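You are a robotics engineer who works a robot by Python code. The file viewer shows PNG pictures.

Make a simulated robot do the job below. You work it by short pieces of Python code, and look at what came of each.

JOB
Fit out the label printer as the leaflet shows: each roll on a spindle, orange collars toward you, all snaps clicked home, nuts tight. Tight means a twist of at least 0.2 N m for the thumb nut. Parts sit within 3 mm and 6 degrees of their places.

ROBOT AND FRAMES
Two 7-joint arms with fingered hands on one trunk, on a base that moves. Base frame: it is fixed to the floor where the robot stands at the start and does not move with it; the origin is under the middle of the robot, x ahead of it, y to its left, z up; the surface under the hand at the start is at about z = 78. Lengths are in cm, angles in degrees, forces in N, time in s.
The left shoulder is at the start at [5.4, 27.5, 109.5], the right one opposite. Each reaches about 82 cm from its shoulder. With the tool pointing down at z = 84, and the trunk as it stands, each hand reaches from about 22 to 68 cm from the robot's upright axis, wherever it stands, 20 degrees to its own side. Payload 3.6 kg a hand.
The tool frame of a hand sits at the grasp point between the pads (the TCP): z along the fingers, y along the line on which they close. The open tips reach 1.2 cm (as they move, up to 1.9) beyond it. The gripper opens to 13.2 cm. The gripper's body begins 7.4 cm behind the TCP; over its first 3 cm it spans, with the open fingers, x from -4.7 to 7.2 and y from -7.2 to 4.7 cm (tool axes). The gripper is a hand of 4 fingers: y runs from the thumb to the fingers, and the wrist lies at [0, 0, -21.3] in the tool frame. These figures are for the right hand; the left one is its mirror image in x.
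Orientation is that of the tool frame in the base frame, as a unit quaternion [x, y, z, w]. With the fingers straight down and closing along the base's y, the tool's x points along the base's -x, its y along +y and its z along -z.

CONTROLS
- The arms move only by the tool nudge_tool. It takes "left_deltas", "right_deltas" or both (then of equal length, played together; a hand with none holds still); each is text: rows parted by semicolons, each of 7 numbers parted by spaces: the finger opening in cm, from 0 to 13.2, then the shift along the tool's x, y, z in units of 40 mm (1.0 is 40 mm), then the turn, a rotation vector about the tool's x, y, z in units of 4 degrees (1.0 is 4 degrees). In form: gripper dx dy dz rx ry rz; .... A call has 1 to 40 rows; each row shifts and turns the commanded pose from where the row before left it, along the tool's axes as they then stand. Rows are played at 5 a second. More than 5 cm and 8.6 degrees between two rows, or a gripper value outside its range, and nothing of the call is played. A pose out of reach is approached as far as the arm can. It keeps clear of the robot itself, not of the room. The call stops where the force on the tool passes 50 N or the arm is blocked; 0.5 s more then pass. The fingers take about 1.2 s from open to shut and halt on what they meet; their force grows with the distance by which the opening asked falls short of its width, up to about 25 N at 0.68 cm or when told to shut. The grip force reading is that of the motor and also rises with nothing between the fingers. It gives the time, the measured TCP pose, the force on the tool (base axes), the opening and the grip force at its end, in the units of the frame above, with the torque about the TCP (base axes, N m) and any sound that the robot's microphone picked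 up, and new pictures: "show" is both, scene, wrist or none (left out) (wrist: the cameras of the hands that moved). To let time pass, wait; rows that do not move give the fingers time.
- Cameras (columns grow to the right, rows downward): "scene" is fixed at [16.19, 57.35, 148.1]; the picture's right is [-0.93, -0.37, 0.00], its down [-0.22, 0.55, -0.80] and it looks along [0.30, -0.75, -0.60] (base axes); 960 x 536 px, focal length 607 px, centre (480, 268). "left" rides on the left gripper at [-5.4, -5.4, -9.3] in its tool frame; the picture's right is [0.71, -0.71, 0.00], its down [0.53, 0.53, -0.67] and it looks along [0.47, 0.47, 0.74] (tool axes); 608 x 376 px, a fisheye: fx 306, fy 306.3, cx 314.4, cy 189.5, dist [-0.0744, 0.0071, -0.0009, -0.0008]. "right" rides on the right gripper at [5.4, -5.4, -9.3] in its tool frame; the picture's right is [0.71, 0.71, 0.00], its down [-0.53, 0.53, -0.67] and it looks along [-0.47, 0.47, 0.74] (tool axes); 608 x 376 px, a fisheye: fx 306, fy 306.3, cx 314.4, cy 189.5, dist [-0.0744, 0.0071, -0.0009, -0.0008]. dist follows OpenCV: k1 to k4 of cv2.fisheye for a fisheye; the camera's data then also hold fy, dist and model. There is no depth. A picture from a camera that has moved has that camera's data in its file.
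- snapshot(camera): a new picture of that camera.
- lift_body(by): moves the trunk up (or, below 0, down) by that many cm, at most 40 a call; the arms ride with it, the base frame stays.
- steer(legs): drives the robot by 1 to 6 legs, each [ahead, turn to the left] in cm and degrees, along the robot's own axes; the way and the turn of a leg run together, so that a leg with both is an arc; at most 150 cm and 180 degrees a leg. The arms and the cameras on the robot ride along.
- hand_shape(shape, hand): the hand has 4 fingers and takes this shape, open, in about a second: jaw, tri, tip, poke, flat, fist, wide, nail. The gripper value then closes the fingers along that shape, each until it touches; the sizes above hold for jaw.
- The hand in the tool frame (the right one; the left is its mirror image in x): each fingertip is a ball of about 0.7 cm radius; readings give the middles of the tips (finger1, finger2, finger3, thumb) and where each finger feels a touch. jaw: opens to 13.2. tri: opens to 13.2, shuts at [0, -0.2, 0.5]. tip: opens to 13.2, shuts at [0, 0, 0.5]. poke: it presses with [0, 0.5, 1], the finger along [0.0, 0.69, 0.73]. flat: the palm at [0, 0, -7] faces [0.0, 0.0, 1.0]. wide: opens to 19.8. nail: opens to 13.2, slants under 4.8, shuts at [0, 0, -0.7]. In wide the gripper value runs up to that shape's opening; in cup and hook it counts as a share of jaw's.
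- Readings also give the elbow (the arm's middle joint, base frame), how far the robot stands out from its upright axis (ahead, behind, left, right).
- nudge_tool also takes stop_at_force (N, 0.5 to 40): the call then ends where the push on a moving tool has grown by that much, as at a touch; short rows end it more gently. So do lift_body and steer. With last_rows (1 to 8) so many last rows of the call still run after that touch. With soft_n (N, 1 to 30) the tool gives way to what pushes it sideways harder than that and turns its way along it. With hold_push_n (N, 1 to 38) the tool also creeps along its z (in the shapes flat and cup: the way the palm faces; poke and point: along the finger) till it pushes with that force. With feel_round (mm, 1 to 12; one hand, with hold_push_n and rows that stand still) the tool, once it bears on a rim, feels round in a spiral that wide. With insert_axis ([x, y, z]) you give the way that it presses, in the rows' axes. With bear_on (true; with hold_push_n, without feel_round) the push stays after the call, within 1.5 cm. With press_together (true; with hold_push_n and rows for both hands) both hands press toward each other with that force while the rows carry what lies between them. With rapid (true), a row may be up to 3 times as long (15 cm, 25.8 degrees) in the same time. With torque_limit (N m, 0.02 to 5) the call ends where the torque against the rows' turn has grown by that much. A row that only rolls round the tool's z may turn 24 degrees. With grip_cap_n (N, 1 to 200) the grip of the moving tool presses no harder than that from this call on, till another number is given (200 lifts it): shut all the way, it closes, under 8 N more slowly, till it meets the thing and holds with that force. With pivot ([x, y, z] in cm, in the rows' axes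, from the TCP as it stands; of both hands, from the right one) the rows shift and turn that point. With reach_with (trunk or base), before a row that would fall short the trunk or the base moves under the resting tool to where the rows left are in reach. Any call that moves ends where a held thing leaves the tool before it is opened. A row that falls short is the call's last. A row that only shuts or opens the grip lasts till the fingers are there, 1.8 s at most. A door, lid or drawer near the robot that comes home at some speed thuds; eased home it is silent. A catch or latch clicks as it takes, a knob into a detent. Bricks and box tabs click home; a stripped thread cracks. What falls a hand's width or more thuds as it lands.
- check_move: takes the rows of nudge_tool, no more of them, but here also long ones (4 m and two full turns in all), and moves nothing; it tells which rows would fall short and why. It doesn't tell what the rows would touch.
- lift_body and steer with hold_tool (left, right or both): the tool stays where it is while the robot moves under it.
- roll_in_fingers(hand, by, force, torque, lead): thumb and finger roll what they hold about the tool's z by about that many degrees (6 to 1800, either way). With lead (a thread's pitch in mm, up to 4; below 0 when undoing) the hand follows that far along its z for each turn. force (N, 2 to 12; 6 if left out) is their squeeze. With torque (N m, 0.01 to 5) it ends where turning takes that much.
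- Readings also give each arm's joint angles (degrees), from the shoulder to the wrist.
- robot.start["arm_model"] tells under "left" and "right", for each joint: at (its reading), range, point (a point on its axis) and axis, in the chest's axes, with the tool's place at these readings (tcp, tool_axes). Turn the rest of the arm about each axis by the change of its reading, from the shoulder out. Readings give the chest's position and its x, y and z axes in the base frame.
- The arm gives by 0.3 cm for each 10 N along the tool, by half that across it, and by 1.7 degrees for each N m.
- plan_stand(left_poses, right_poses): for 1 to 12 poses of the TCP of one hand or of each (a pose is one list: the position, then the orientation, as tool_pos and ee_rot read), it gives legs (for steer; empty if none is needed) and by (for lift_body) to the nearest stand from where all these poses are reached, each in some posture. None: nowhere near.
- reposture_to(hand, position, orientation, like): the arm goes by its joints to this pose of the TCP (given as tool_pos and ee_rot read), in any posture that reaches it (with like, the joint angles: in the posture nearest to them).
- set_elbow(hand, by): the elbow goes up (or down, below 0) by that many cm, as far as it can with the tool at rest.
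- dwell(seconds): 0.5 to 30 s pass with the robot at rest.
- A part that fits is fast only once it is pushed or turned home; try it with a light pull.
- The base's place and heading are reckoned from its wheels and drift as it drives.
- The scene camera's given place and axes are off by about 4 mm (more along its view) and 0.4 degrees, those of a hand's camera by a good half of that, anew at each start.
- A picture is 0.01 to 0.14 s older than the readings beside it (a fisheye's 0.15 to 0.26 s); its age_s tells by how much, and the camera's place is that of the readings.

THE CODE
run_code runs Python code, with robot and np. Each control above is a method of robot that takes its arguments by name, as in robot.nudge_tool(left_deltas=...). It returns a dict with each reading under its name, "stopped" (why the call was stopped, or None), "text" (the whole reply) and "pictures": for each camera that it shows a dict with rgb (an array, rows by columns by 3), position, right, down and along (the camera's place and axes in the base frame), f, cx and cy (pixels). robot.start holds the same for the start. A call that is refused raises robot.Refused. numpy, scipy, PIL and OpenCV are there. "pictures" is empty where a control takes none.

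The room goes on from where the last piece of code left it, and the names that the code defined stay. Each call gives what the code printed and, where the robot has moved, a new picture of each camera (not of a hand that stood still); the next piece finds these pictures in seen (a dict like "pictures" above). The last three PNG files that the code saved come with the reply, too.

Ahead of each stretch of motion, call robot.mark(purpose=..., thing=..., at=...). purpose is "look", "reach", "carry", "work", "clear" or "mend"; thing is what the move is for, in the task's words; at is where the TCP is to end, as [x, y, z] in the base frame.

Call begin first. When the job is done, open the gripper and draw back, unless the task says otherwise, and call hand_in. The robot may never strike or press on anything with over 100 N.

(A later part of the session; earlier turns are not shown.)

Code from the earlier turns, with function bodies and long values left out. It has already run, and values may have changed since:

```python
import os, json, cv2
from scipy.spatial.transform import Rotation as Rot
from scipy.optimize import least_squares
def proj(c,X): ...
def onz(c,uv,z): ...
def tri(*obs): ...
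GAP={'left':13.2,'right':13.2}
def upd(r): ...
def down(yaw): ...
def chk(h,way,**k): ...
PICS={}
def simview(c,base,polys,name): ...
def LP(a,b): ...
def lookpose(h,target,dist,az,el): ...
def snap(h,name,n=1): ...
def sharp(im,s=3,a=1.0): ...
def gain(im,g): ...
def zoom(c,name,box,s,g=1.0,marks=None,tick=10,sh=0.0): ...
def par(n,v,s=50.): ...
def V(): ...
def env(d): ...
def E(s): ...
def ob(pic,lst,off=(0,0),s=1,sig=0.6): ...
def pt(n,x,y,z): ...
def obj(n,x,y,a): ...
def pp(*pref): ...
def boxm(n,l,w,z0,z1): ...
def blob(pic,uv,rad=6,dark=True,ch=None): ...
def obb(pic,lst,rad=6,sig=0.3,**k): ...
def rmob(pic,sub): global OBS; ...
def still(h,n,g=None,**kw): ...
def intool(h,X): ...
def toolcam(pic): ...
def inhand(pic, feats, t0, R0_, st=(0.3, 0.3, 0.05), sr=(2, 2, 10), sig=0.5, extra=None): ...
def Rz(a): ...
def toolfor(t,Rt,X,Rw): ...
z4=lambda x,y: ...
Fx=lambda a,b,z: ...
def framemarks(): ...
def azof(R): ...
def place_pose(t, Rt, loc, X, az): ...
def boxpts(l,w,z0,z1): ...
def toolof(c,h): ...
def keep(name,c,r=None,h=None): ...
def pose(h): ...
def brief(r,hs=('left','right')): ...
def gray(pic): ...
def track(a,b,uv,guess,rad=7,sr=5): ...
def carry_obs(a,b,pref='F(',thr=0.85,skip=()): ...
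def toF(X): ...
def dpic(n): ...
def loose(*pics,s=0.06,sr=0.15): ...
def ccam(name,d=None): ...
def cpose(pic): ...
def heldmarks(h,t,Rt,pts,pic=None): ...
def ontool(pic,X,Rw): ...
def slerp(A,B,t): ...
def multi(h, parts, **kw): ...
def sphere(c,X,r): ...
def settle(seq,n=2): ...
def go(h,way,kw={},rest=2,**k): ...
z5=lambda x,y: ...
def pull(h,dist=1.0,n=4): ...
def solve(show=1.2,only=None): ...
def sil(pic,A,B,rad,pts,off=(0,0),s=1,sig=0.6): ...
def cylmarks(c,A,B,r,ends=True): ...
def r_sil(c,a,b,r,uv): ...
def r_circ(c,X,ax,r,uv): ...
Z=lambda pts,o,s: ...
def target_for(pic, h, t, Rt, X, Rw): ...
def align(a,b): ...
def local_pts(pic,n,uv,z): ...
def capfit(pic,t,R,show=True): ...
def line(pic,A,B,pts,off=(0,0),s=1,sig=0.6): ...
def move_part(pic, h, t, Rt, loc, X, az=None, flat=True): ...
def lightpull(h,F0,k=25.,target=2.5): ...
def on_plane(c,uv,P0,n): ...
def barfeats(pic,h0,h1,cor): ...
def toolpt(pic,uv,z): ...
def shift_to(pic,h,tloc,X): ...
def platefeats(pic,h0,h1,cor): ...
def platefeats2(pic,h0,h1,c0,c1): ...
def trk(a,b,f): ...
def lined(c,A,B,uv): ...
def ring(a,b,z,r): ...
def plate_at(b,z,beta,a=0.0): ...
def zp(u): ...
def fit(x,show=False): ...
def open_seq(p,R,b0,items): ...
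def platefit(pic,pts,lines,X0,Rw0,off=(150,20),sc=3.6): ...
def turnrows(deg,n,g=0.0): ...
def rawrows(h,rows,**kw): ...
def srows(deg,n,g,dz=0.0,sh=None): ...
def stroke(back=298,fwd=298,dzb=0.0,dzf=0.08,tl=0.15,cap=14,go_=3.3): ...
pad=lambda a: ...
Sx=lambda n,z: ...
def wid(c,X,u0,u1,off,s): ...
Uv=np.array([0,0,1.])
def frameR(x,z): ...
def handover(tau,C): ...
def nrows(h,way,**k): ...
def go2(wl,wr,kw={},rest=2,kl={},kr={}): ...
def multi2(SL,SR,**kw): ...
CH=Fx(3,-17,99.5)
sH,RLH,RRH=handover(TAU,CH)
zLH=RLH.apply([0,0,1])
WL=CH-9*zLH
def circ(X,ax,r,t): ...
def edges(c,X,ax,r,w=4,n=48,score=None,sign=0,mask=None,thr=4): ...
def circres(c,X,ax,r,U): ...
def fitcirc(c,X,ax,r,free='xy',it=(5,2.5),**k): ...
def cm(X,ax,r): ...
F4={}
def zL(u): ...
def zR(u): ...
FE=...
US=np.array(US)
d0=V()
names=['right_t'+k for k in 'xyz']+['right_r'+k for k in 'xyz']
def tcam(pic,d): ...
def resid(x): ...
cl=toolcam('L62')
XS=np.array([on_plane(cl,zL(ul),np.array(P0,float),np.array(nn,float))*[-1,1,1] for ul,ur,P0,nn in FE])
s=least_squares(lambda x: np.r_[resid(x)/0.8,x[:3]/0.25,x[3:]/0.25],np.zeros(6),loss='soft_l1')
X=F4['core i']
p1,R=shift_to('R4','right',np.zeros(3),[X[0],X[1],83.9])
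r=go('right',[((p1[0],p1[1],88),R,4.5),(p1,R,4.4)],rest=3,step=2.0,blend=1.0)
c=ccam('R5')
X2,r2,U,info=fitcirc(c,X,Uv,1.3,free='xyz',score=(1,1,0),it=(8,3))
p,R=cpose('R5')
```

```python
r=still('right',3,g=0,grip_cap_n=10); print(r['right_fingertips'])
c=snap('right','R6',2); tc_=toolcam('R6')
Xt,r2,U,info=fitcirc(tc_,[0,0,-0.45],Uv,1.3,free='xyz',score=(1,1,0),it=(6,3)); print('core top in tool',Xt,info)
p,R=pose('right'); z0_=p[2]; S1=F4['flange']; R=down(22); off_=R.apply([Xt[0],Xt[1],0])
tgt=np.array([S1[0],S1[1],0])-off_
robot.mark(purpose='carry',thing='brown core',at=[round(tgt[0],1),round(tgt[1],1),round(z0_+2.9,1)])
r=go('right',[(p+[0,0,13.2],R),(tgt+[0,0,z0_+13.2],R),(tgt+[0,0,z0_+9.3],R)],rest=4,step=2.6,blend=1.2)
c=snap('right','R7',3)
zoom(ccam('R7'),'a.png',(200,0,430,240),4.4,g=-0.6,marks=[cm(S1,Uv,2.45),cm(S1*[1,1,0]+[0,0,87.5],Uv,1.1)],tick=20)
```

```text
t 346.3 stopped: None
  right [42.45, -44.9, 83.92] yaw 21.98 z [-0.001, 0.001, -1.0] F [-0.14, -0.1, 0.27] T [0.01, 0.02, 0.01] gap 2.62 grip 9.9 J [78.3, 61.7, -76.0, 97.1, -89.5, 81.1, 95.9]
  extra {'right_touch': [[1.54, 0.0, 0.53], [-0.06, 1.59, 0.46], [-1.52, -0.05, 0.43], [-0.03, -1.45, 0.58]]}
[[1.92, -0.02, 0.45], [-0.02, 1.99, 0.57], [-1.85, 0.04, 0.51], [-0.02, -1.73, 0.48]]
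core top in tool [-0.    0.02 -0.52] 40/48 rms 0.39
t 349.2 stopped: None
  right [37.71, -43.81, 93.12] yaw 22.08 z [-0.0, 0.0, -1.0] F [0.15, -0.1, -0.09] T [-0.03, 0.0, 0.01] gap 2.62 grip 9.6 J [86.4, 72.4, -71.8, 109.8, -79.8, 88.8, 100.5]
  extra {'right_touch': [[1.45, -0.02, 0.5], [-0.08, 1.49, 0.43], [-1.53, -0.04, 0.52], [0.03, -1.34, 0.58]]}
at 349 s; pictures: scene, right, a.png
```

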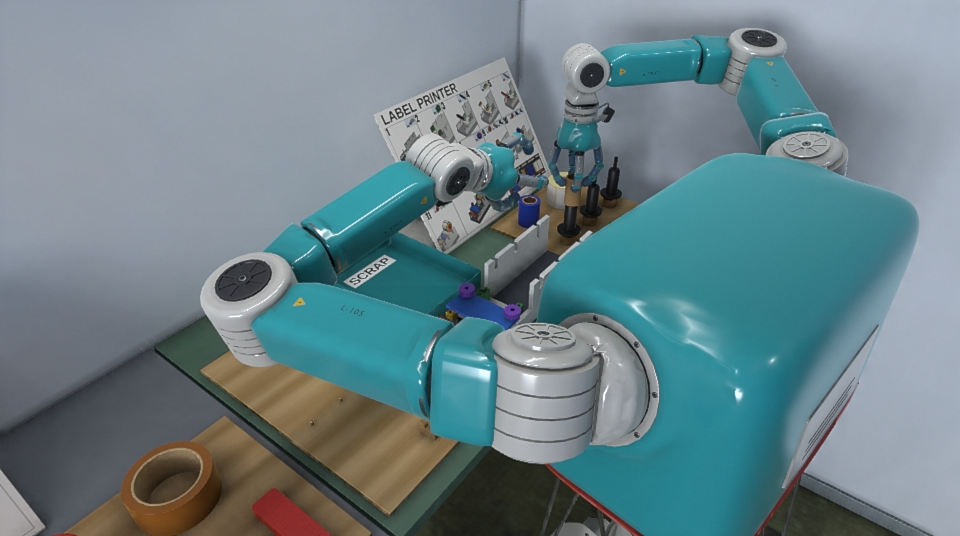

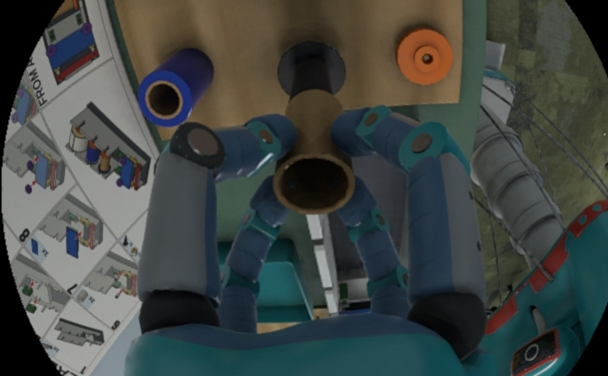

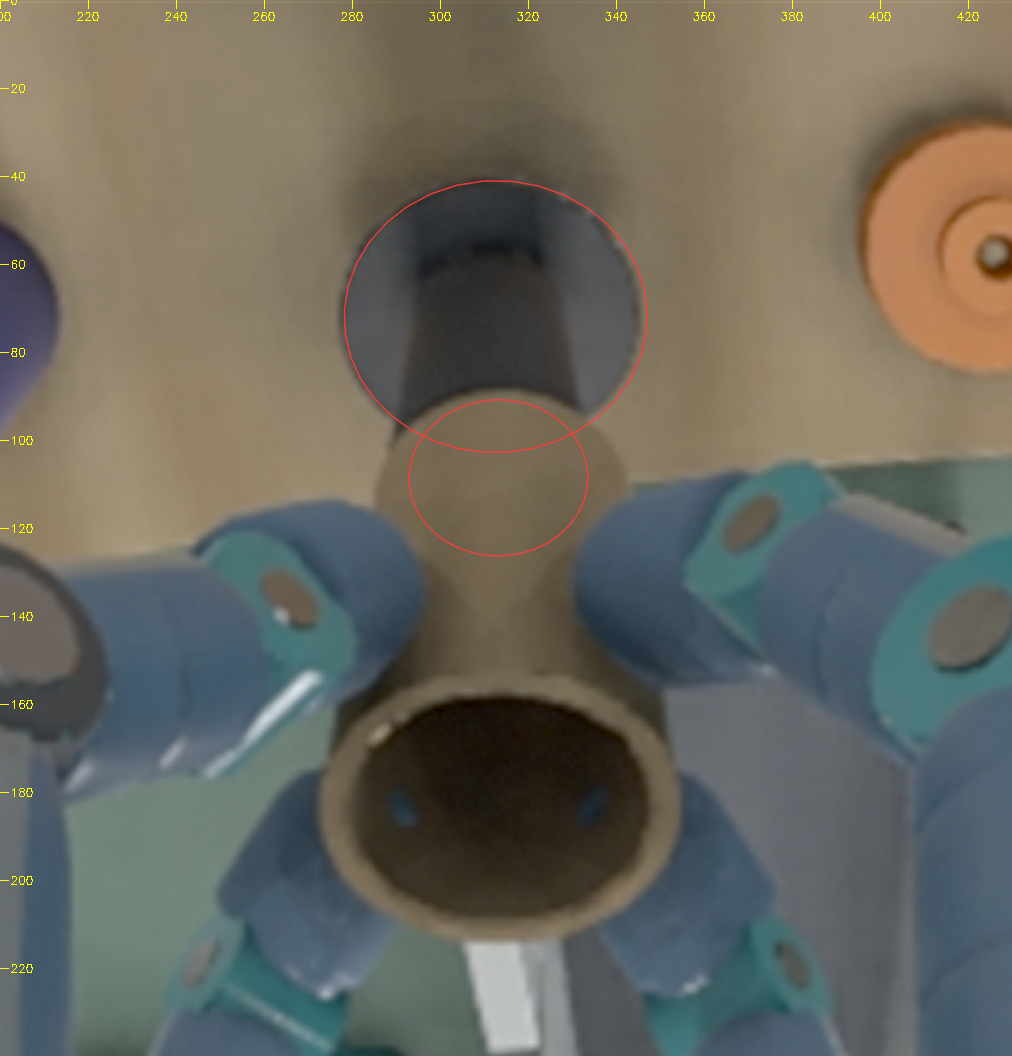

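```python
c=ccam('R7'); p,R=cpose('R7')
Xf,_,U,info=fitcirc(c,S1,Uv,2.45,free='xy',score=(1,0.5,-0.5),mask=lambda q:q[1]<92); print('flange',Xf,info)
Xb0=p+R.apply(Xt+[0,0,5.55])
Xb,_,U,info=fitcirc(c,Xb0,Uv,1.5,free='xy',mask=lambda q:q[1]<112); print('core bottom',Xb,info,Xb0)
dv=(Xf-Xb)*[1,1,0]; print(dv)
p,R=pose('right'); zs=p[2]-(Xb[2]-81.67)
r=go('right',[(p+dv+[0,0,-0.2],R),(p*[1,1,0]+dv+[0,0,zs+0.05],R)],rest=1,step=0.6,blend=0.1,kw=dict(stop_at_force=5))
c=snap('right','R8',3)
zoom(ccam('R8'),'a.png',(200,30,520,270),3.6,g=-0.6,marks=[cm(Xf,Uv,2.45)],tick=20)
```

```text
flange [ 37.74 -43.9   81.67] 34/34 rms 0.25
core bottom [ 37.63 -43.8   88.09] 19/20 rms 0.21 [ 37.71 -43.79  88.09]
[ 0.11 -0.1  -0.  ]
t 352.7 stopped: None
  right [37.85, -43.94, 86.98] yaw 22.02 z [-0.001, -0.001, -1.0] F [-1.2, -0.6, 3.8] T [-0.03, -0.02, -0.01] gap 2.62 grip 10.1 J [81.1, 70.3, -75.9, 110.2, -86.2, 82.0, 101.1]
  extra {'right_touch': [[1.51, 0.02, 0.36], [0.02, 1.59, 0.5], [-1.46, -0.03, 0.47], [0.02, -1.33, 0.49]]}
at 353 s; pictures: scene, right, a.png
```

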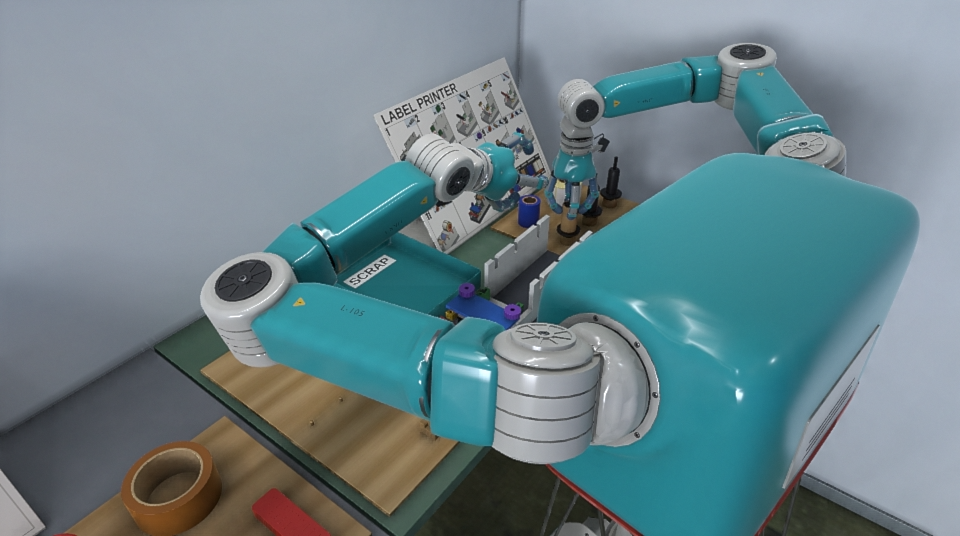

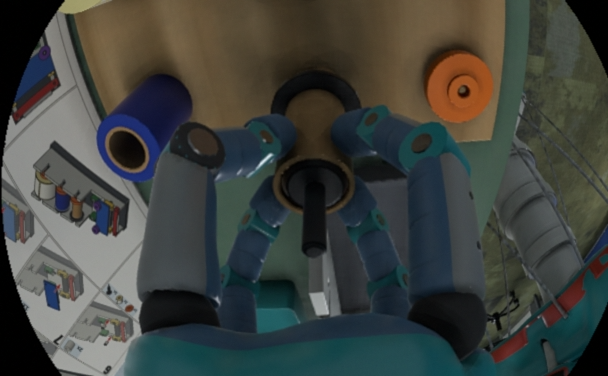

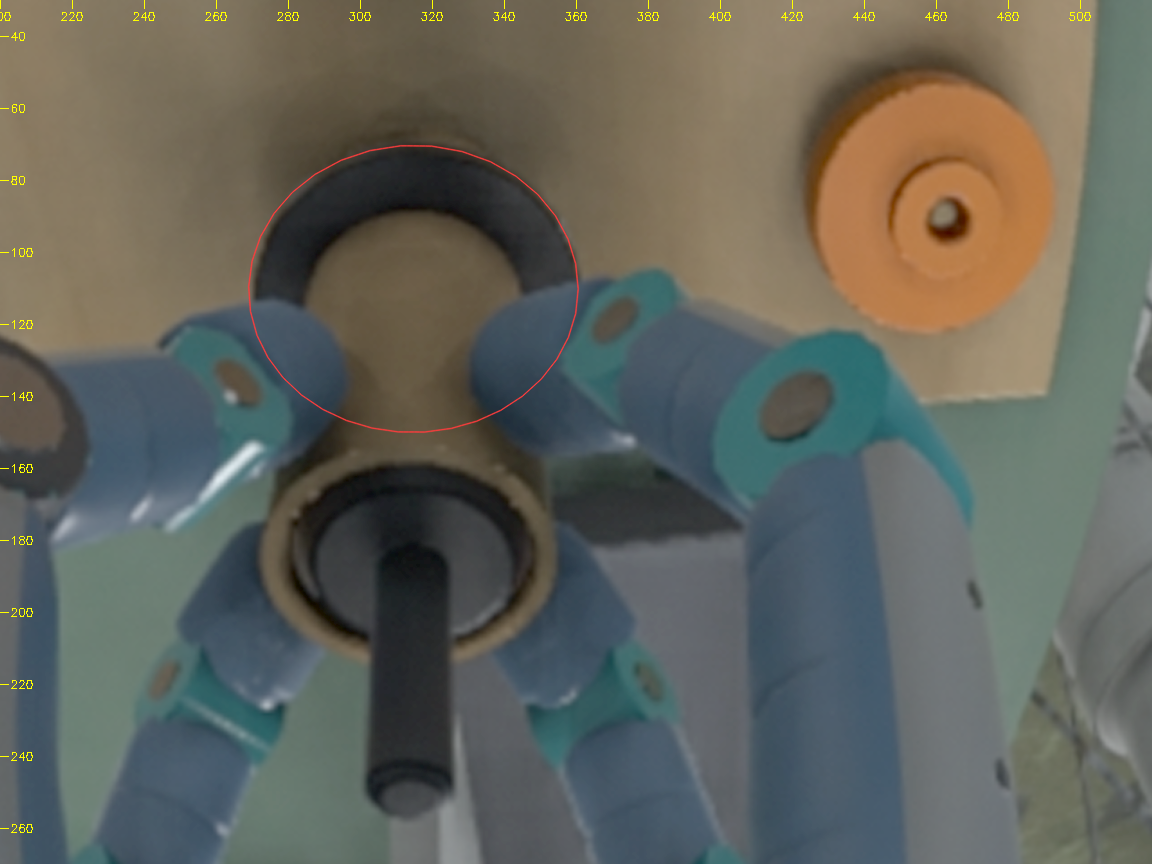

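```python
obsK=[];obsH=[];rr=[]
for pic in ('R4','R5','R7','R8'):
    c=ccam(pic); X,r2,U,info=fitcirc(c,[28.84,-41.59,79.98],Uv,2.44,free='xyr',score=(-1,0,1),it=(6,2.5)); obsK.append((c,proj(c,X))); rr.append((c,r2,X)); print(pic,X,round(r2,3),info)
    X,r2,U,info=fitcirc(c,[28.84,-41.59,80.35],Uv,0.46,free='xyr',score=(1,0.3,0),it=(4,2),n=24); obsH.append((c,proj(c,X))); print('   hole',X,round(r2,3),info)
print(tri(*obsK),tri(*obsH))
c=ccam('R5'); K=tri(*obsK); K=K[0] if isinstance(K,tuple) else K
Xk=onz(c,obsK[1][1],K[2])
zoom(c,'a.png',(495,55,580,150),11,g=-0.8,marks=[cm(Xk,Uv,2.44),cm(Xk-[0,0,0.8],Uv,2.44)],tick=10)
```

```text
R4 [ 28.84 -41.59  79.98] 2.433 48/48 rms 0.14
   hole [ 28.87 -41.61  80.35] 0.455 24/24 rms 0.23
R5 [ 28.59 -41.43  79.98] 2.472 48/48 rms 0.25
   hole [ 28.68 -41.49  80.35] 0.439 24/24 rms 0.17
R7 [ 28.96 -41.64  79.98] 2.433 48/48 rms 0.20
   hole [ 28.96 -41.63  80.35] 0.464 24/24 rms 0.16
R8 [ 28.79 -41.58  79.98] 2.446 48/48 rms 0.20
   hole [ 28.83 -41.62  80.35] 0.443 24/24 rms 0.27
(array([ 29.07, -41.88,  80.54]), [array([ 0.4, -0.3]), array([-0.2,  0.1]), array([ 0.4, -0.2]), array([-0.8,  0.7])]) (array([ 29.03, -41.81,  80.75]), [array([ 0.3, -0.3]), array([-0.2,  0.1]), array([ 0.3, -0.3]), array([-0.6,  0.7])])
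at 353 s; pictures: a.png
```

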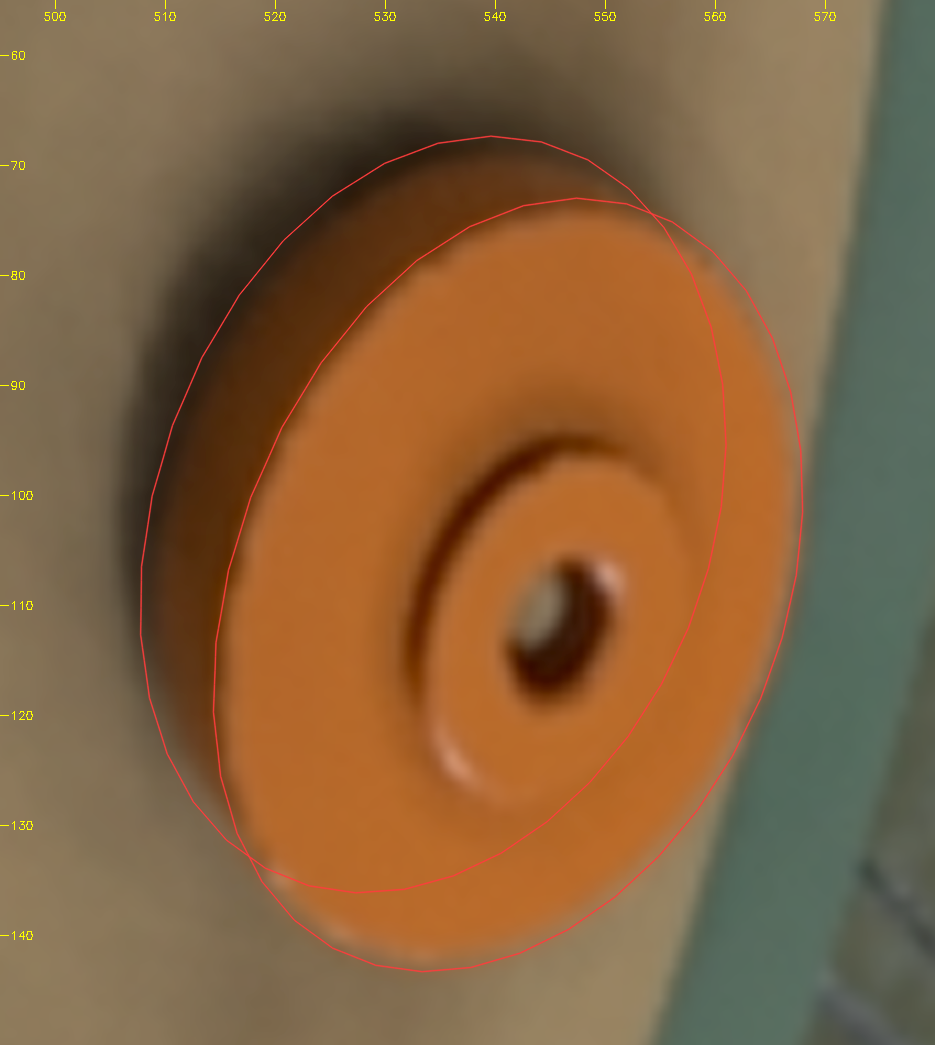

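```python
K1=np.array([29.05,-41.85,80.5])
c=ccam('R8'); p8,R8_=cpose('R8')
Xtip,rt,U,info=fitcirc(c,onz(c,(314,251.5),90.55),Uv,0.25,free='xyr',n=24,it=(3,2),score=(-1,-1,-1)); print('tip',Xtip,rt,info)
Xbt,rb_,U,info=fitcirc(c,onz(c,(314.5,187),87.65),Uv,0.98,free='xyr',it=(3,2),mask=lambda q:abs(q[0]-314)>13,score=(-1,-1,-1),thr=2); print('body top',Xbt,rb_,info)
robot.mark(purpose='reach',thing='orange collar',at=[29.0,-41.9,80.7])
r=rawrows('right',['4.4 0 0 0 0 0 0'])
p,R=pose('right'); R=down(28)
r=go('right',[(p+[0,0,3.9],down(26),6.2),((K1[0],K1[1],90.0),R,6.4),((K1[0],K1[1],83.0),R,6.4)],rest=3,step=2.4,blend=1.6)
c=snap('right','R9',3); c=ccam('R9')
Xk,_,U,info=fitcirc(c,K1,Uv,2.38,free='xyz',score=(-1,0,1),it=(8,2.5)); print(Xk,info)
zoom(c,'a.png',(130,40,460,260),3.4,g=-0.7,marks=[cm(Xk,Uv,2.38),cm(Xk-[0,0,0.7],Uv,2.38)],tick=20)
```

```text
tip [ 37.88 -43.89  90.55] 0.228743372235687 14/14 rms 0.17
body top [ 37.82 -43.88  87.65] 1.0169295822018638 28/32 rms 0.41
t 354.7 stopped: None
  right [37.86, -43.95, 86.9] yaw 22.12 z [-0.001, 0.0, -1.0] F [-0.47, 0.07, 1.3] T [-0.01, 0.04, 0.01] gap 4.41 grip 0.1 J [81.0, 70.2, -75.9, 109.8, -86.1, 82.0, 100.9]
t 357.4 stopped: None
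  right [29.07, -41.87, 82.86] yaw 27.49 z [0.004, 0.002, -1.0] F [-0.15, 0.01, -0.01] T [-0.02, 0.04, 0.0] gap 6.35 grip 0.1 J [75.0, 80.8, -78.7, 130.3, -93.0, 75.1, 105.1]
[ 28.94 -41.92  80.38] 42/43 rms 0.32
at 357 s; pictures: scene, right, a.png
```

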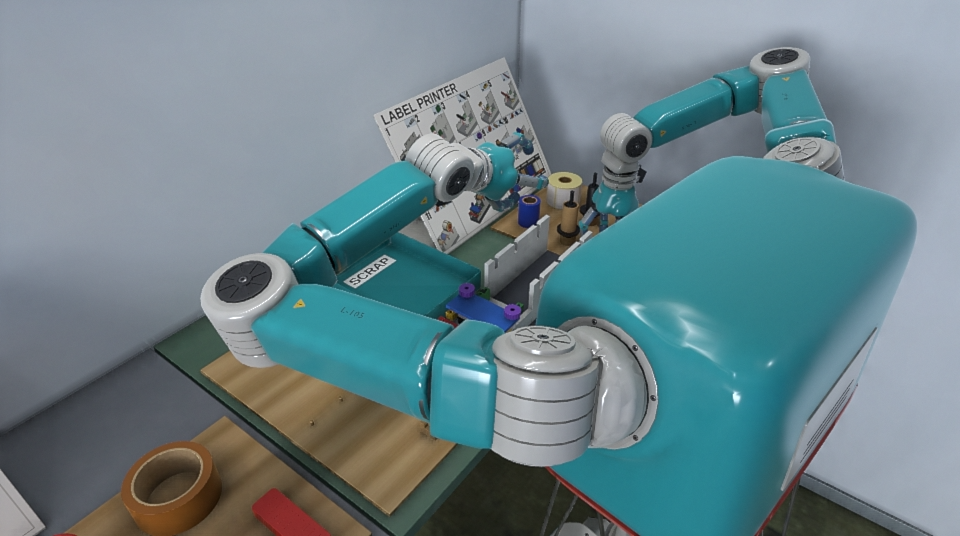

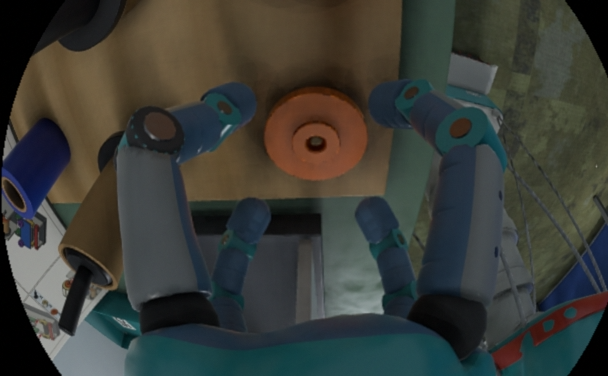

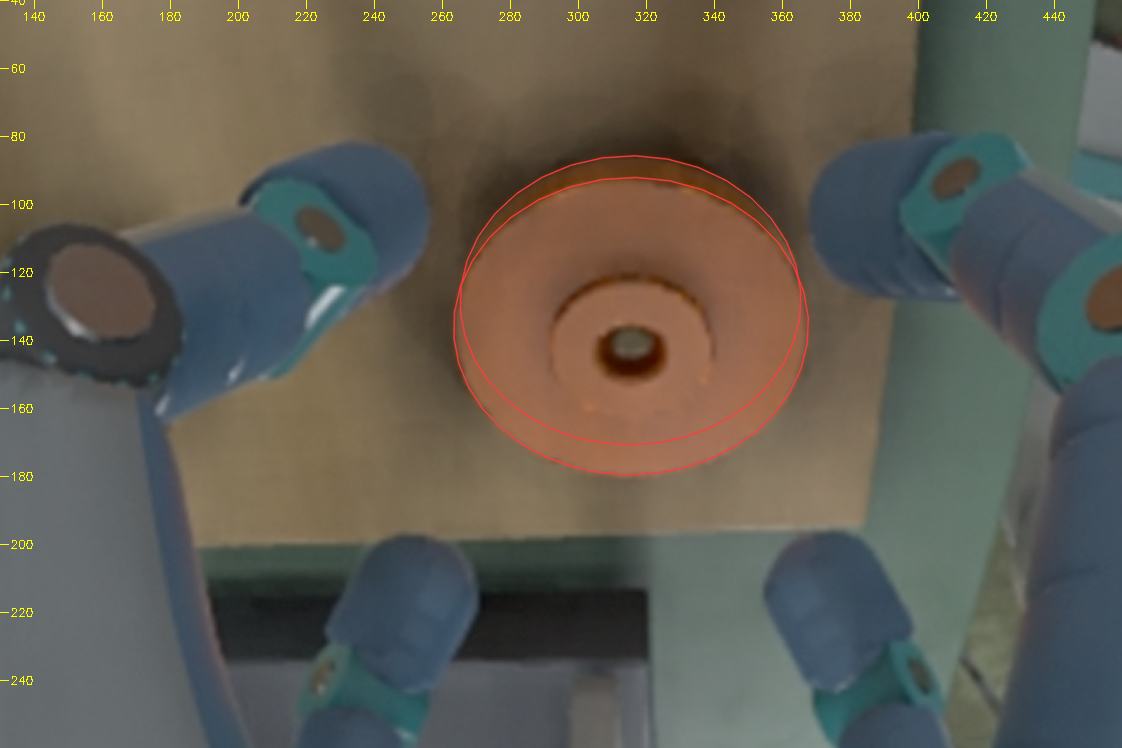

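```python
RK=2.40
Xk,_,U,info=fitcirc(ccam('R9'),Xk,Uv,RK,free='xyz',score=(-1,0,1),it=(3,2)); print(Xk,info)
p1,R=shift_to('R9','right',np.zeros(3),Xk+[0,0,0.22])
r=go('right',[(p1,down(28),6.0)],rest=3,step=0.9)
def collar_in_tool(pic,z0=0.2):
    X,_,U,info=fitcirc(toolcam(pic),[0,0,z0],Uv,RK,free='xyz',score=(-1,0,1),it=(8,3,2)); print('collar top in tool',X,info); return X
c=snap('right','R10',3); tk=collar_in_tool('R10'); print(r['right_fingertips'])
```

```text
[ 28.96 -41.85  80.27] 41/43 rms 0.31
t 359.1 stopped: None
  right [28.86, -41.84, 80.34] yaw 28.03 z [-0.003, -0.001, -1.0] F [0.09, -0.05, 0.03] T [0.01, 0.0, -0.01] gap 6.05 grip 0.1 J [72.3, 79.0, -80.1, 129.3, -96.6, 73.7, 105.2]
collar top in tool [-0.07  0.12  0.24] 35/38 rms 0.33
[[3.52, 0.03, 0.51], [0.0, 3.68, 0.52], [-3.65, 0.01, 0.4], [-0.02, -3.75, 0.55]]
at 359 s; pictures: scene, right
```

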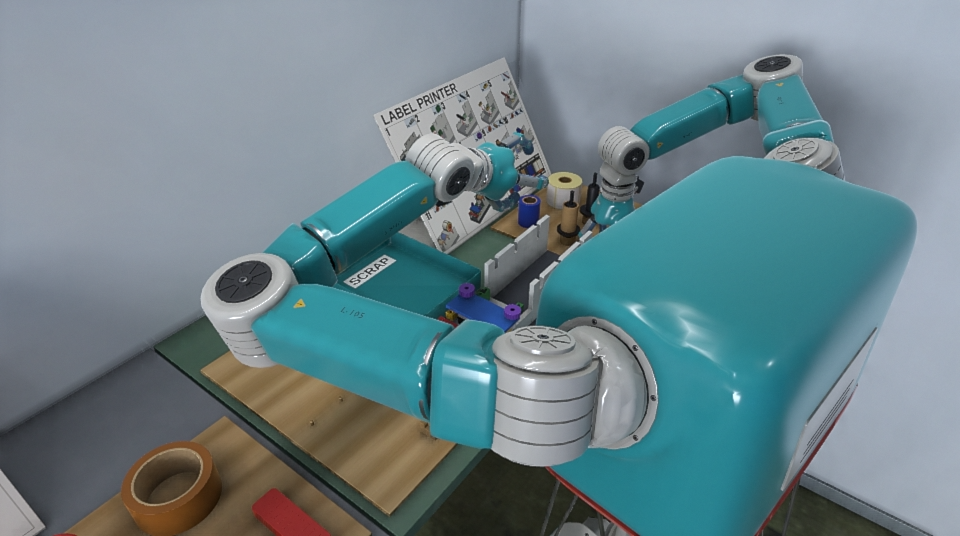

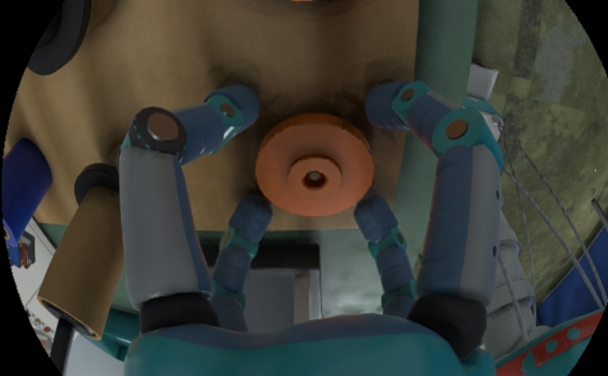

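```python
r=still('right',3,g=0,grip_cap_n=16); print(r['right_fingertips'])
c=snap('right','R11',2); tk=collar_in_tool('R11')
SP=np.array([37.84,-43.89,90.55]); R=down(28); tkb=tk+[0,0,0.7]
pt_=SP+[0,0,0.4]-R.apply(tkb); print(pt_)
robot.mark(purpose='carry',thing='orange collar',at=(pt_-[0,0,3.3]).round(1).tolist())
p,_=pose('right')
r=go('right',[(p+[0,0,2.5],R),(p+[1.2,-0.3,12.6],R),(pt_+[0,0,1.2],R),(pt_,R)],rest=4,step=2.4,blend=1.5)
c=snap('right','R12',3); tk=collar_in_tool('R12'); c=ccam('R12')
zoom(c,'a.png',(200,20,430,240),4.4,g=-0.6,marks=[cm(SP*[1,1,0]+[0,0,81.9],Uv,2.43),cm(SP*[1,1,0]+[0,0,87.5],Uv,1.5),cm(SP*[1,1,0]+[0,0,81.9],Uv,1.5)],tick=20)
```

```text
t 360.7 stopped: None
  right [28.85, -41.85, 80.34] yaw 28.02 z [-0.003, -0.001, -1.0] F [0.22, -0.02, 0.02] T [-0.03, -0.01, -0.01] gap 4.26 grip 15.8 J [72.3, 79.0, -80.1, 129.3, -96.6, 73.7, 105.2]
  extra {'right_touch': [[2.29, -0.05, 0.41], [0.0, 2.47, 0.48], [-2.24, 0.05, 0.47], [0.03, -2.15, 0.52]]}
[[2.61, -0.02, 0.42], [0.03, 2.76, 0.5], [-2.72, 0.04, 0.51], [-0.03, -2.55, 0.47]]
collar top in tool [-0.01  0.02  0.16] 30/33 rms 0.39
[ 37.84 -43.91  91.81]
t 363.8 stopped: None
  right [37.81, -43.69, 92.01] yaw 28.16 z [0.006, 0.002, -1.0] F [-0.04, 0.27, -0.15] T [0.0, -0.04, 0.0] gap 4.26 grip 15.6 J [86.2, 72.5, -72.8, 110.2, -80.6, 87.2, 94.5]
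  extra {'right_touch': [[2.34, -0.06, 0.41], [-0.11, 2.37, 0.5], [-2.3, -0.03, 0.55], [-0.02, -2.22, 0.45]]}
collar top in tool [-0.04  0.05  0.19] 30/31 rms 0.30
at 364 s; pictures: scene, right, a.png
```

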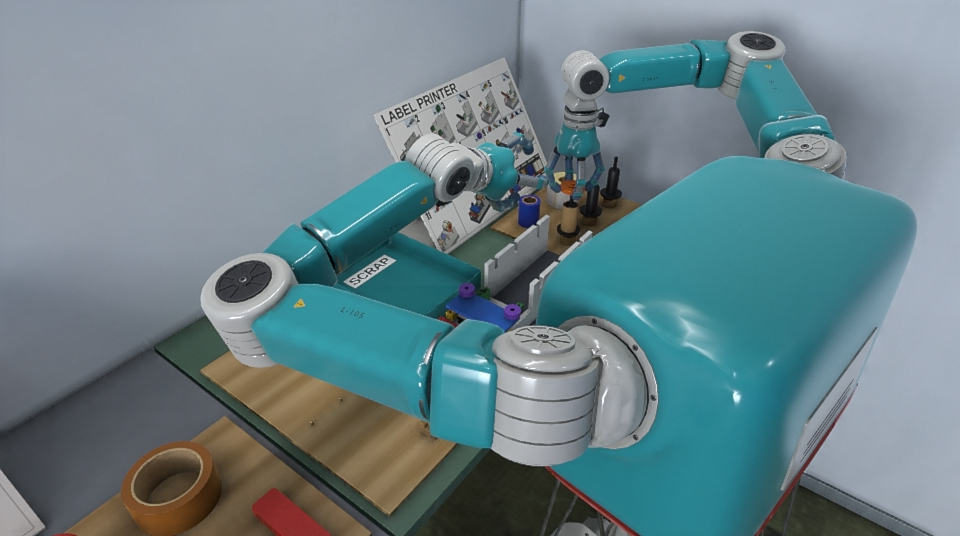

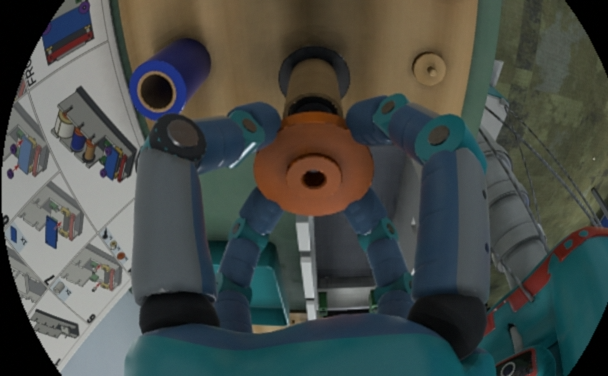

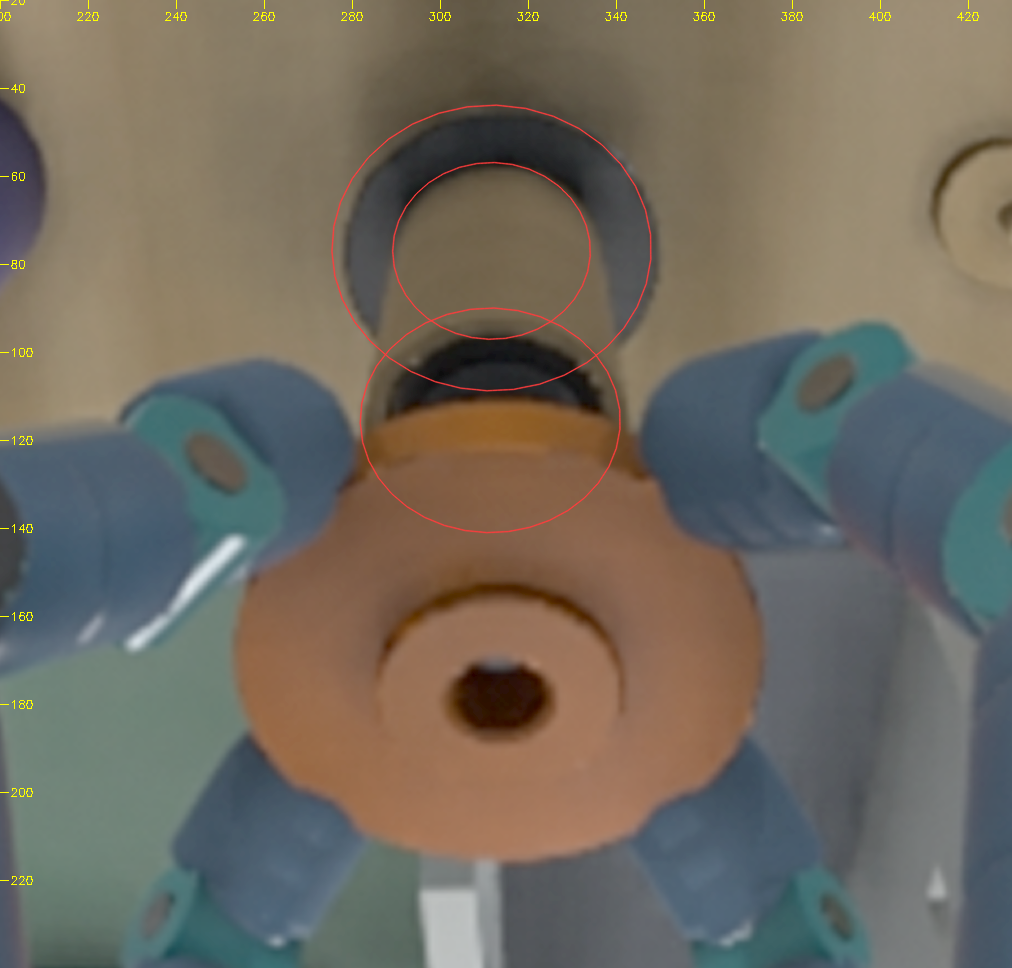

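```python
c=ccam('R8'); Xf8,rF,U,info=fitcirc(c,[37.8,-43.9,81.92],Uv,2.42,free='xyr',score=(1,0.5,-0.5),mask=lambda q:q[1]<106); print('R8 flange',Xf8,rF,info)
c=ccam('R12'); p,R=cpose('R12')
for fr in ('xy','xyz'):
    Xf,_,U,info=fitcirc(c,[37.8,-43.8,81.92],Uv,rF,free=fr,score=(1,0.5,-0.5),mask=lambda q:q[1]<95); print('flange',fr,Xf,info)
Xb,_,U,info=fitcirc(c,[37.75,-43.78,87.65],Uv,1.017,free='xy',score=(-1,-1,-1),mask=lambda q:q[1]<109,thr=2,n=72,it=(3,2)); print('body top',Xb,info)
Xh,rh_,U,info=fitcirc(toolcam('R12'),tk-[0,0,0.25],Uv,1.1,free='xyr',n=48,it=(4,2),score=(1,1,0),mask=lambda q:q[1]<178); print('hub',Xh,rh_,info)
print('collar bottom',p+R.apply(tk+[0,0,0.7]))
zoom(c,'a.png',(270,35,360,125),10,g=-0.5,marks=[cm(Xf,Uv,rF),cm(Xb,Uv,1.017)],tick=10)
```

```text
R8 flange [ 37.65 -43.99  81.92] 2.372668461080966 19/22 rms 0.39
flange xy [ 37.71 -43.81  81.92] 28/33 rms 0.45
flange xyz [ 37.69 -43.9   82.3 ] 32/32 rms 0.21
body top [ 37.76 -43.73  87.65] 20/20 rms 0.15
hub [ 0.04 -0.04 -0.06] 1.1256946312666125 24/24 rms 0.23
collar bottom [ 37.82 -43.63  91.11]
at 364 s; pictures: a.png
```

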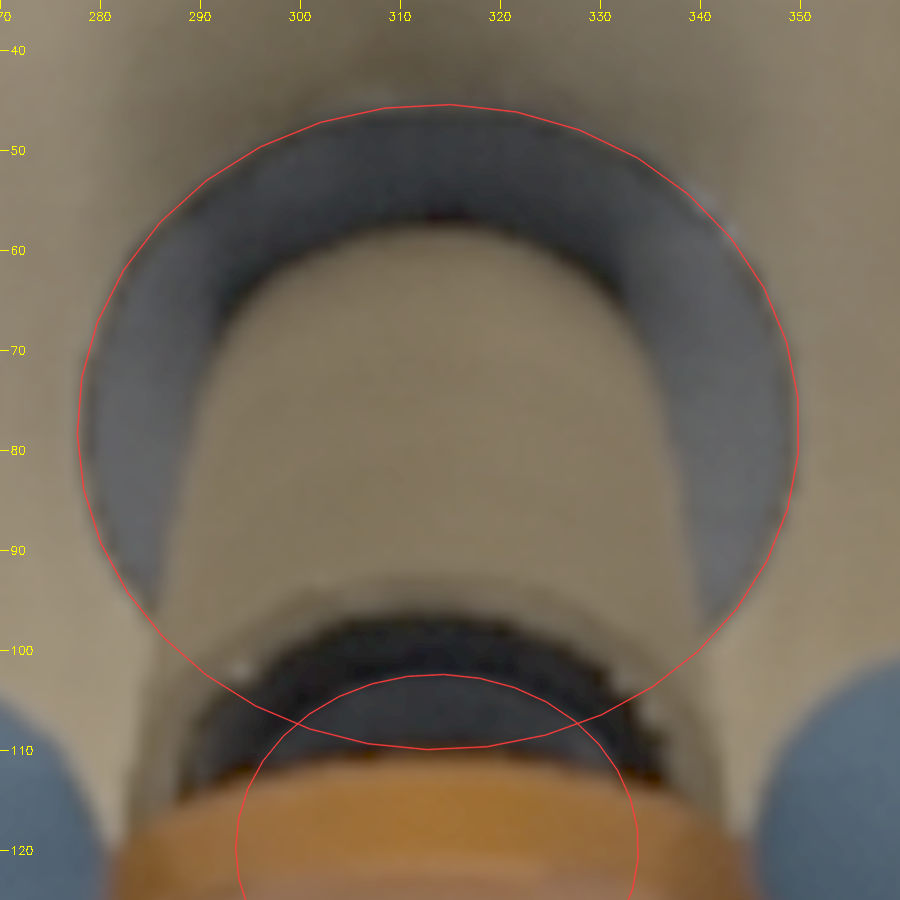

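```python
p,R=pose('right'); dv=np.array([-0.03,-0.07,0])
r=go('right',[(p+dv+[0,0,-0.3],R),(p+dv+[0,0,-3.25],R)],rest=1,step=0.45,blend=0.1,kw=dict(stop_at_force=3.5))
c=snap('right','R13',3); tk=collar_in_tool('R13')
```

```text
t 366.0 stopped: None
  right [38.04, -43.88, 88.63] yaw 28.12 z [0.007, 0.001, -1.0] F [-1.7, -1.5, 2.1] T [-0.02, 0.02, 0.01] gap 4.26 grip 15.6 J [82.8, 71.3, -74.2, 110.4, -84.0, 84.0, 94.9]
  extra {'right_touch': [[2.35, -0.06, 0.41], [-0.02, 2.48, 0.47], [-2.26, 0.03, 0.48], [0.01, -2.15, 0.5]]}
collar top in tool [-0.04  0.05  0.18] 28/28 rms 0.35
at 366 s; pictures: scene, right
```

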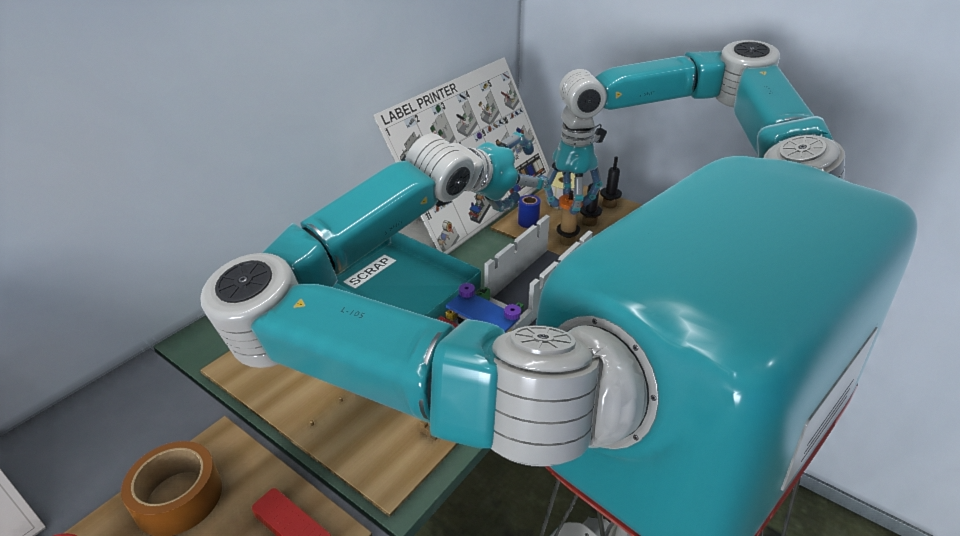

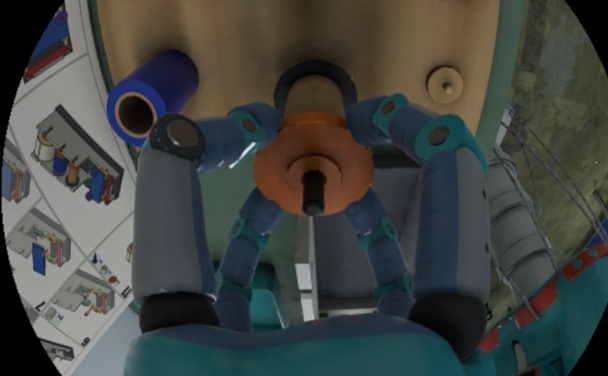

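```python
robot.mark(purpose='work',thing='orange collar',at=[37.9,-43.9,88.4])
r=still('right',5,hold_push_n=9,soft_n=2)
c=snap('right','R14',3); tk=collar_in_tool('R14'); print(r['right_fingertips'])
```

```text
t 367.2 stopped: None
  right [37.84, -43.92, 88.61] yaw 28.06 z [0.007, 0.0, -1.0] F [-1.21, -0.81, 6.44] T [0.01, 0.07, -0.02] gap 4.3 grip 15.7 J [82.6, 71.4, -74.3, 110.6, -84.3, 83.9, 95.0]
  extra {'right_touch': [[2.28, -0.03, 0.44], [-0.03, 2.45, 0.54], [-2.33, 0.03, 0.38], [0.08, -2.19, 0.37]], 'heard': 'snap'}
collar top in tool [-0.02  0.03  0.12] 29/30 rms 0.36
[[2.61, -0.02, 0.42], [0.03, 2.76, 0.5], [-2.72, 0.04, 0.51], [-0.1, -2.61, 0.46]]
at 367 s; pictures: scene
```

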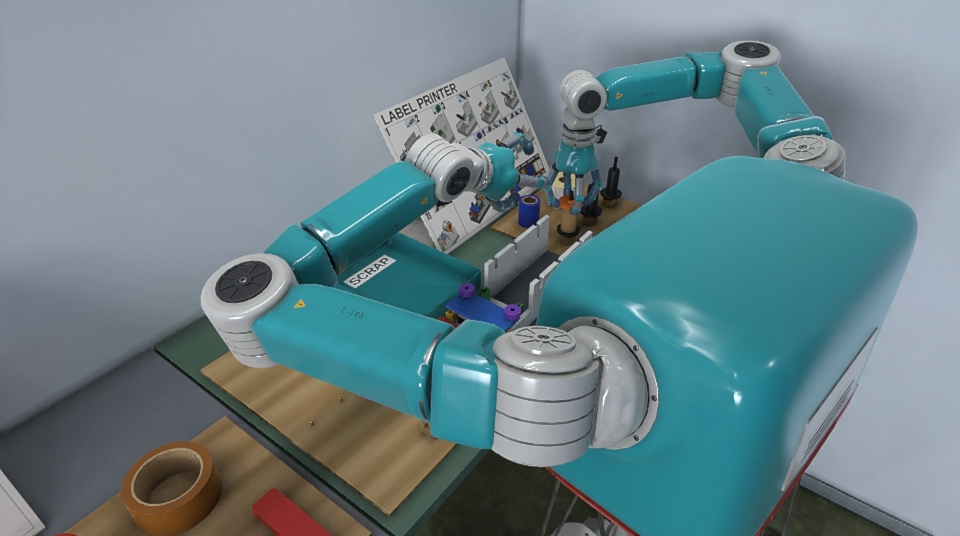

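```python
p,R=pose('right')
robot.mark(purpose='carry',thing='spindle with brown core',at=(CH+3.8*sH).round(1).tolist())
r=go('right',[(p+[0,0,3.6],R)],rest=2,step=0.7,kw=dict(soft_n=1.5))
c=snap('right','R15',3); tk=collar_in_tool('R15')
cs=snap('scene','S10',3); zoom(ccam('S10'),'a.png',(530,150,630,250),8,g=-0.8,tick=10)
```

```text
t 369.2 stopped: None
  right [37.88, -43.87, 91.3] yaw 28.20 z [0.004, 0.001, -1.0] F [0.15, 0.09, -0.73] T [0.01, -0.01, 0.02] gap 4.31 grip 15.9 J [85.1, 72.0, -72.5, 110.1, -81.4, 87.0, 94.7]
  extra {'right_touch': [[2.34, 0.0, 0.36], [0.04, 2.42, 0.46], [-2.23, -0.07, 0.49], [0.01, -2.24, 0.42]]}
collar top in tool [-0.05  0.04  0.18] 27/27 rms 0.33
at 369 s; pictures: scene, right, a.png
```

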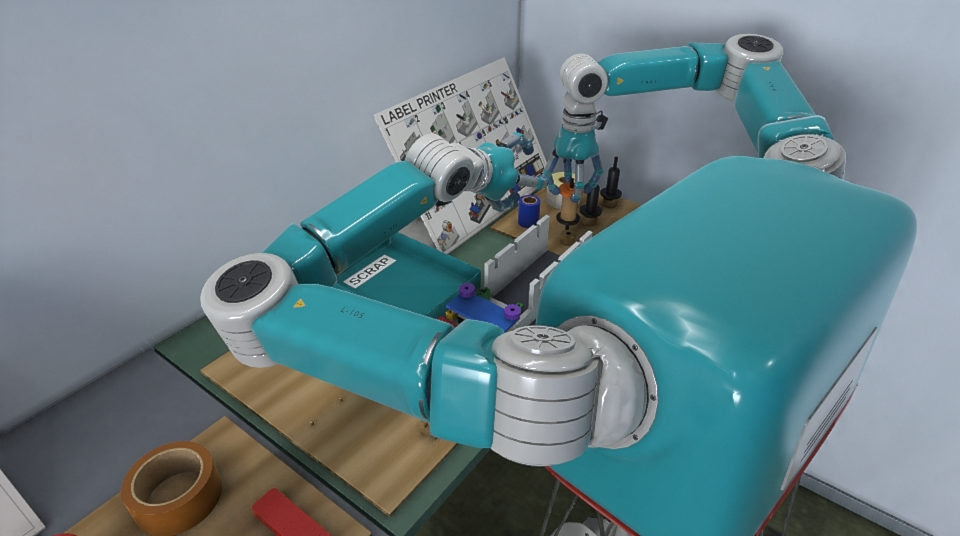

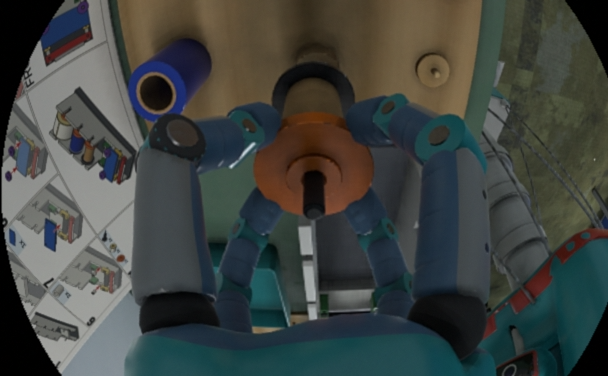

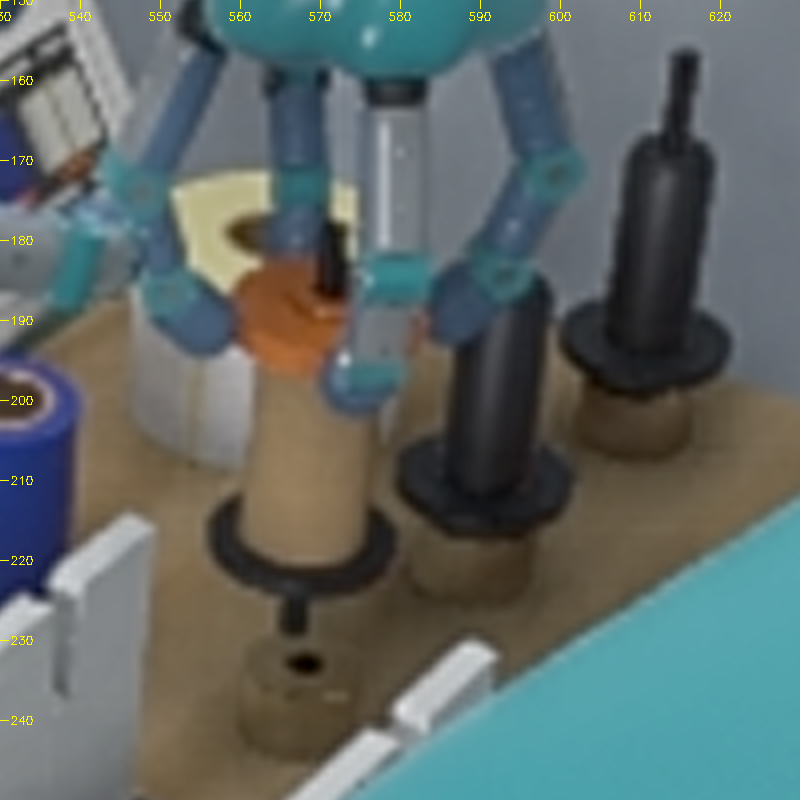

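```python
r=upd(robot.hand_shape(shape='tip',hand='left')); GAP['left']=13.2
p,R=pose('right'); pl_,Rl_=pose('left'); PR=CH+3.8*sH
wr=[(p+[0,0,7.5],R),(PR,RRH)]
wl=[(WL-1.0*zLH,RLH,9),(CH-4.0*zLH,RLH,6.0)]
chk('right',wr); chk('left',wl)
r=go2([(CH-4.0*zLH,RLH,6.0)],wr,rest=4,kr=dict(step=2.0,rstep=4,blend=3))
print(r['left_fingertips'])
snap('left','L84',3); snap('right','R16',3); tk=collar_in_tool('R16')
pR,RR_=cpose('R16'); ax=RR_.apply([0,0,1]); K=pR+RR_.apply(tk)
mk=[cm(K,ax,2.4),cm(K+0.7*ax,ax,2.4),cm(K+6.38*ax,ax,2.4),cm(K+6.38*ax,ax,1.5),cm(K+9.5*ax,ax,0.39),cm(K-2.1*ax,ax,0.39)]
zoom(ccam('L84'),'a.png',(130,0,500,300),3.2,g=-0.7,marks=mk,tick=20)
```

```text
every row is in reach
right fingertips at the last pose, as now bent (base frame): [[37.5, -34.8, 101.6], [38.4, -31.3, 103.2], [42.1, -32.4, 103.1], [41.1, -35.7, 101.7]]
every row is in reach
left fingertips at the last pose, as now bent (base frame): [[42.3, -24.1, 93.1], [34.1, -27.1, 101.0], [40.3, -31.7, 109.9], [47.8, -30.9, 101.0]]
t 374.1 stopped: None
  left [41.09, -28.71, 101.36] yaw 74.95 z [-0.234, -0.877, -0.42] F [-0.21, 0.15, -0.21] T [-0.03, -0.01, 0.0] gap 6.05 grip 0.0 J [81.4, 33.0, -61.3, 109.0, -107.5, 36.3, 104.7]
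  right [39.84, -33.75, 102.89] yaw 32.71 z [0.109, 0.406, -0.907] F [0.02, 0.02, -0.52] T [-0.02, -0.01, 0.03] gap 4.31 grip 16.7 J [89.0, 70.2, -59.2, 106.8, -58.9, 82.8, 96.1]
  extra {'right_touch': [[2.29, 0.02, 0.4], [-0.02, 2.43, 0.48], [-2.32, -0.01, 0.52], [-0.04, -2.15, 0.39]]}
[[-9.44, -0.02, -0.69], [-0.01, 3.54, 0.46], [9.25, -0.02, -0.66], [0.03, -3.72, 0.46]]
collar top in tool [-0.03  0.04  0.18] 25/27 rms 0.42
at 374 s; pictures: scene, right, left, a.png
```

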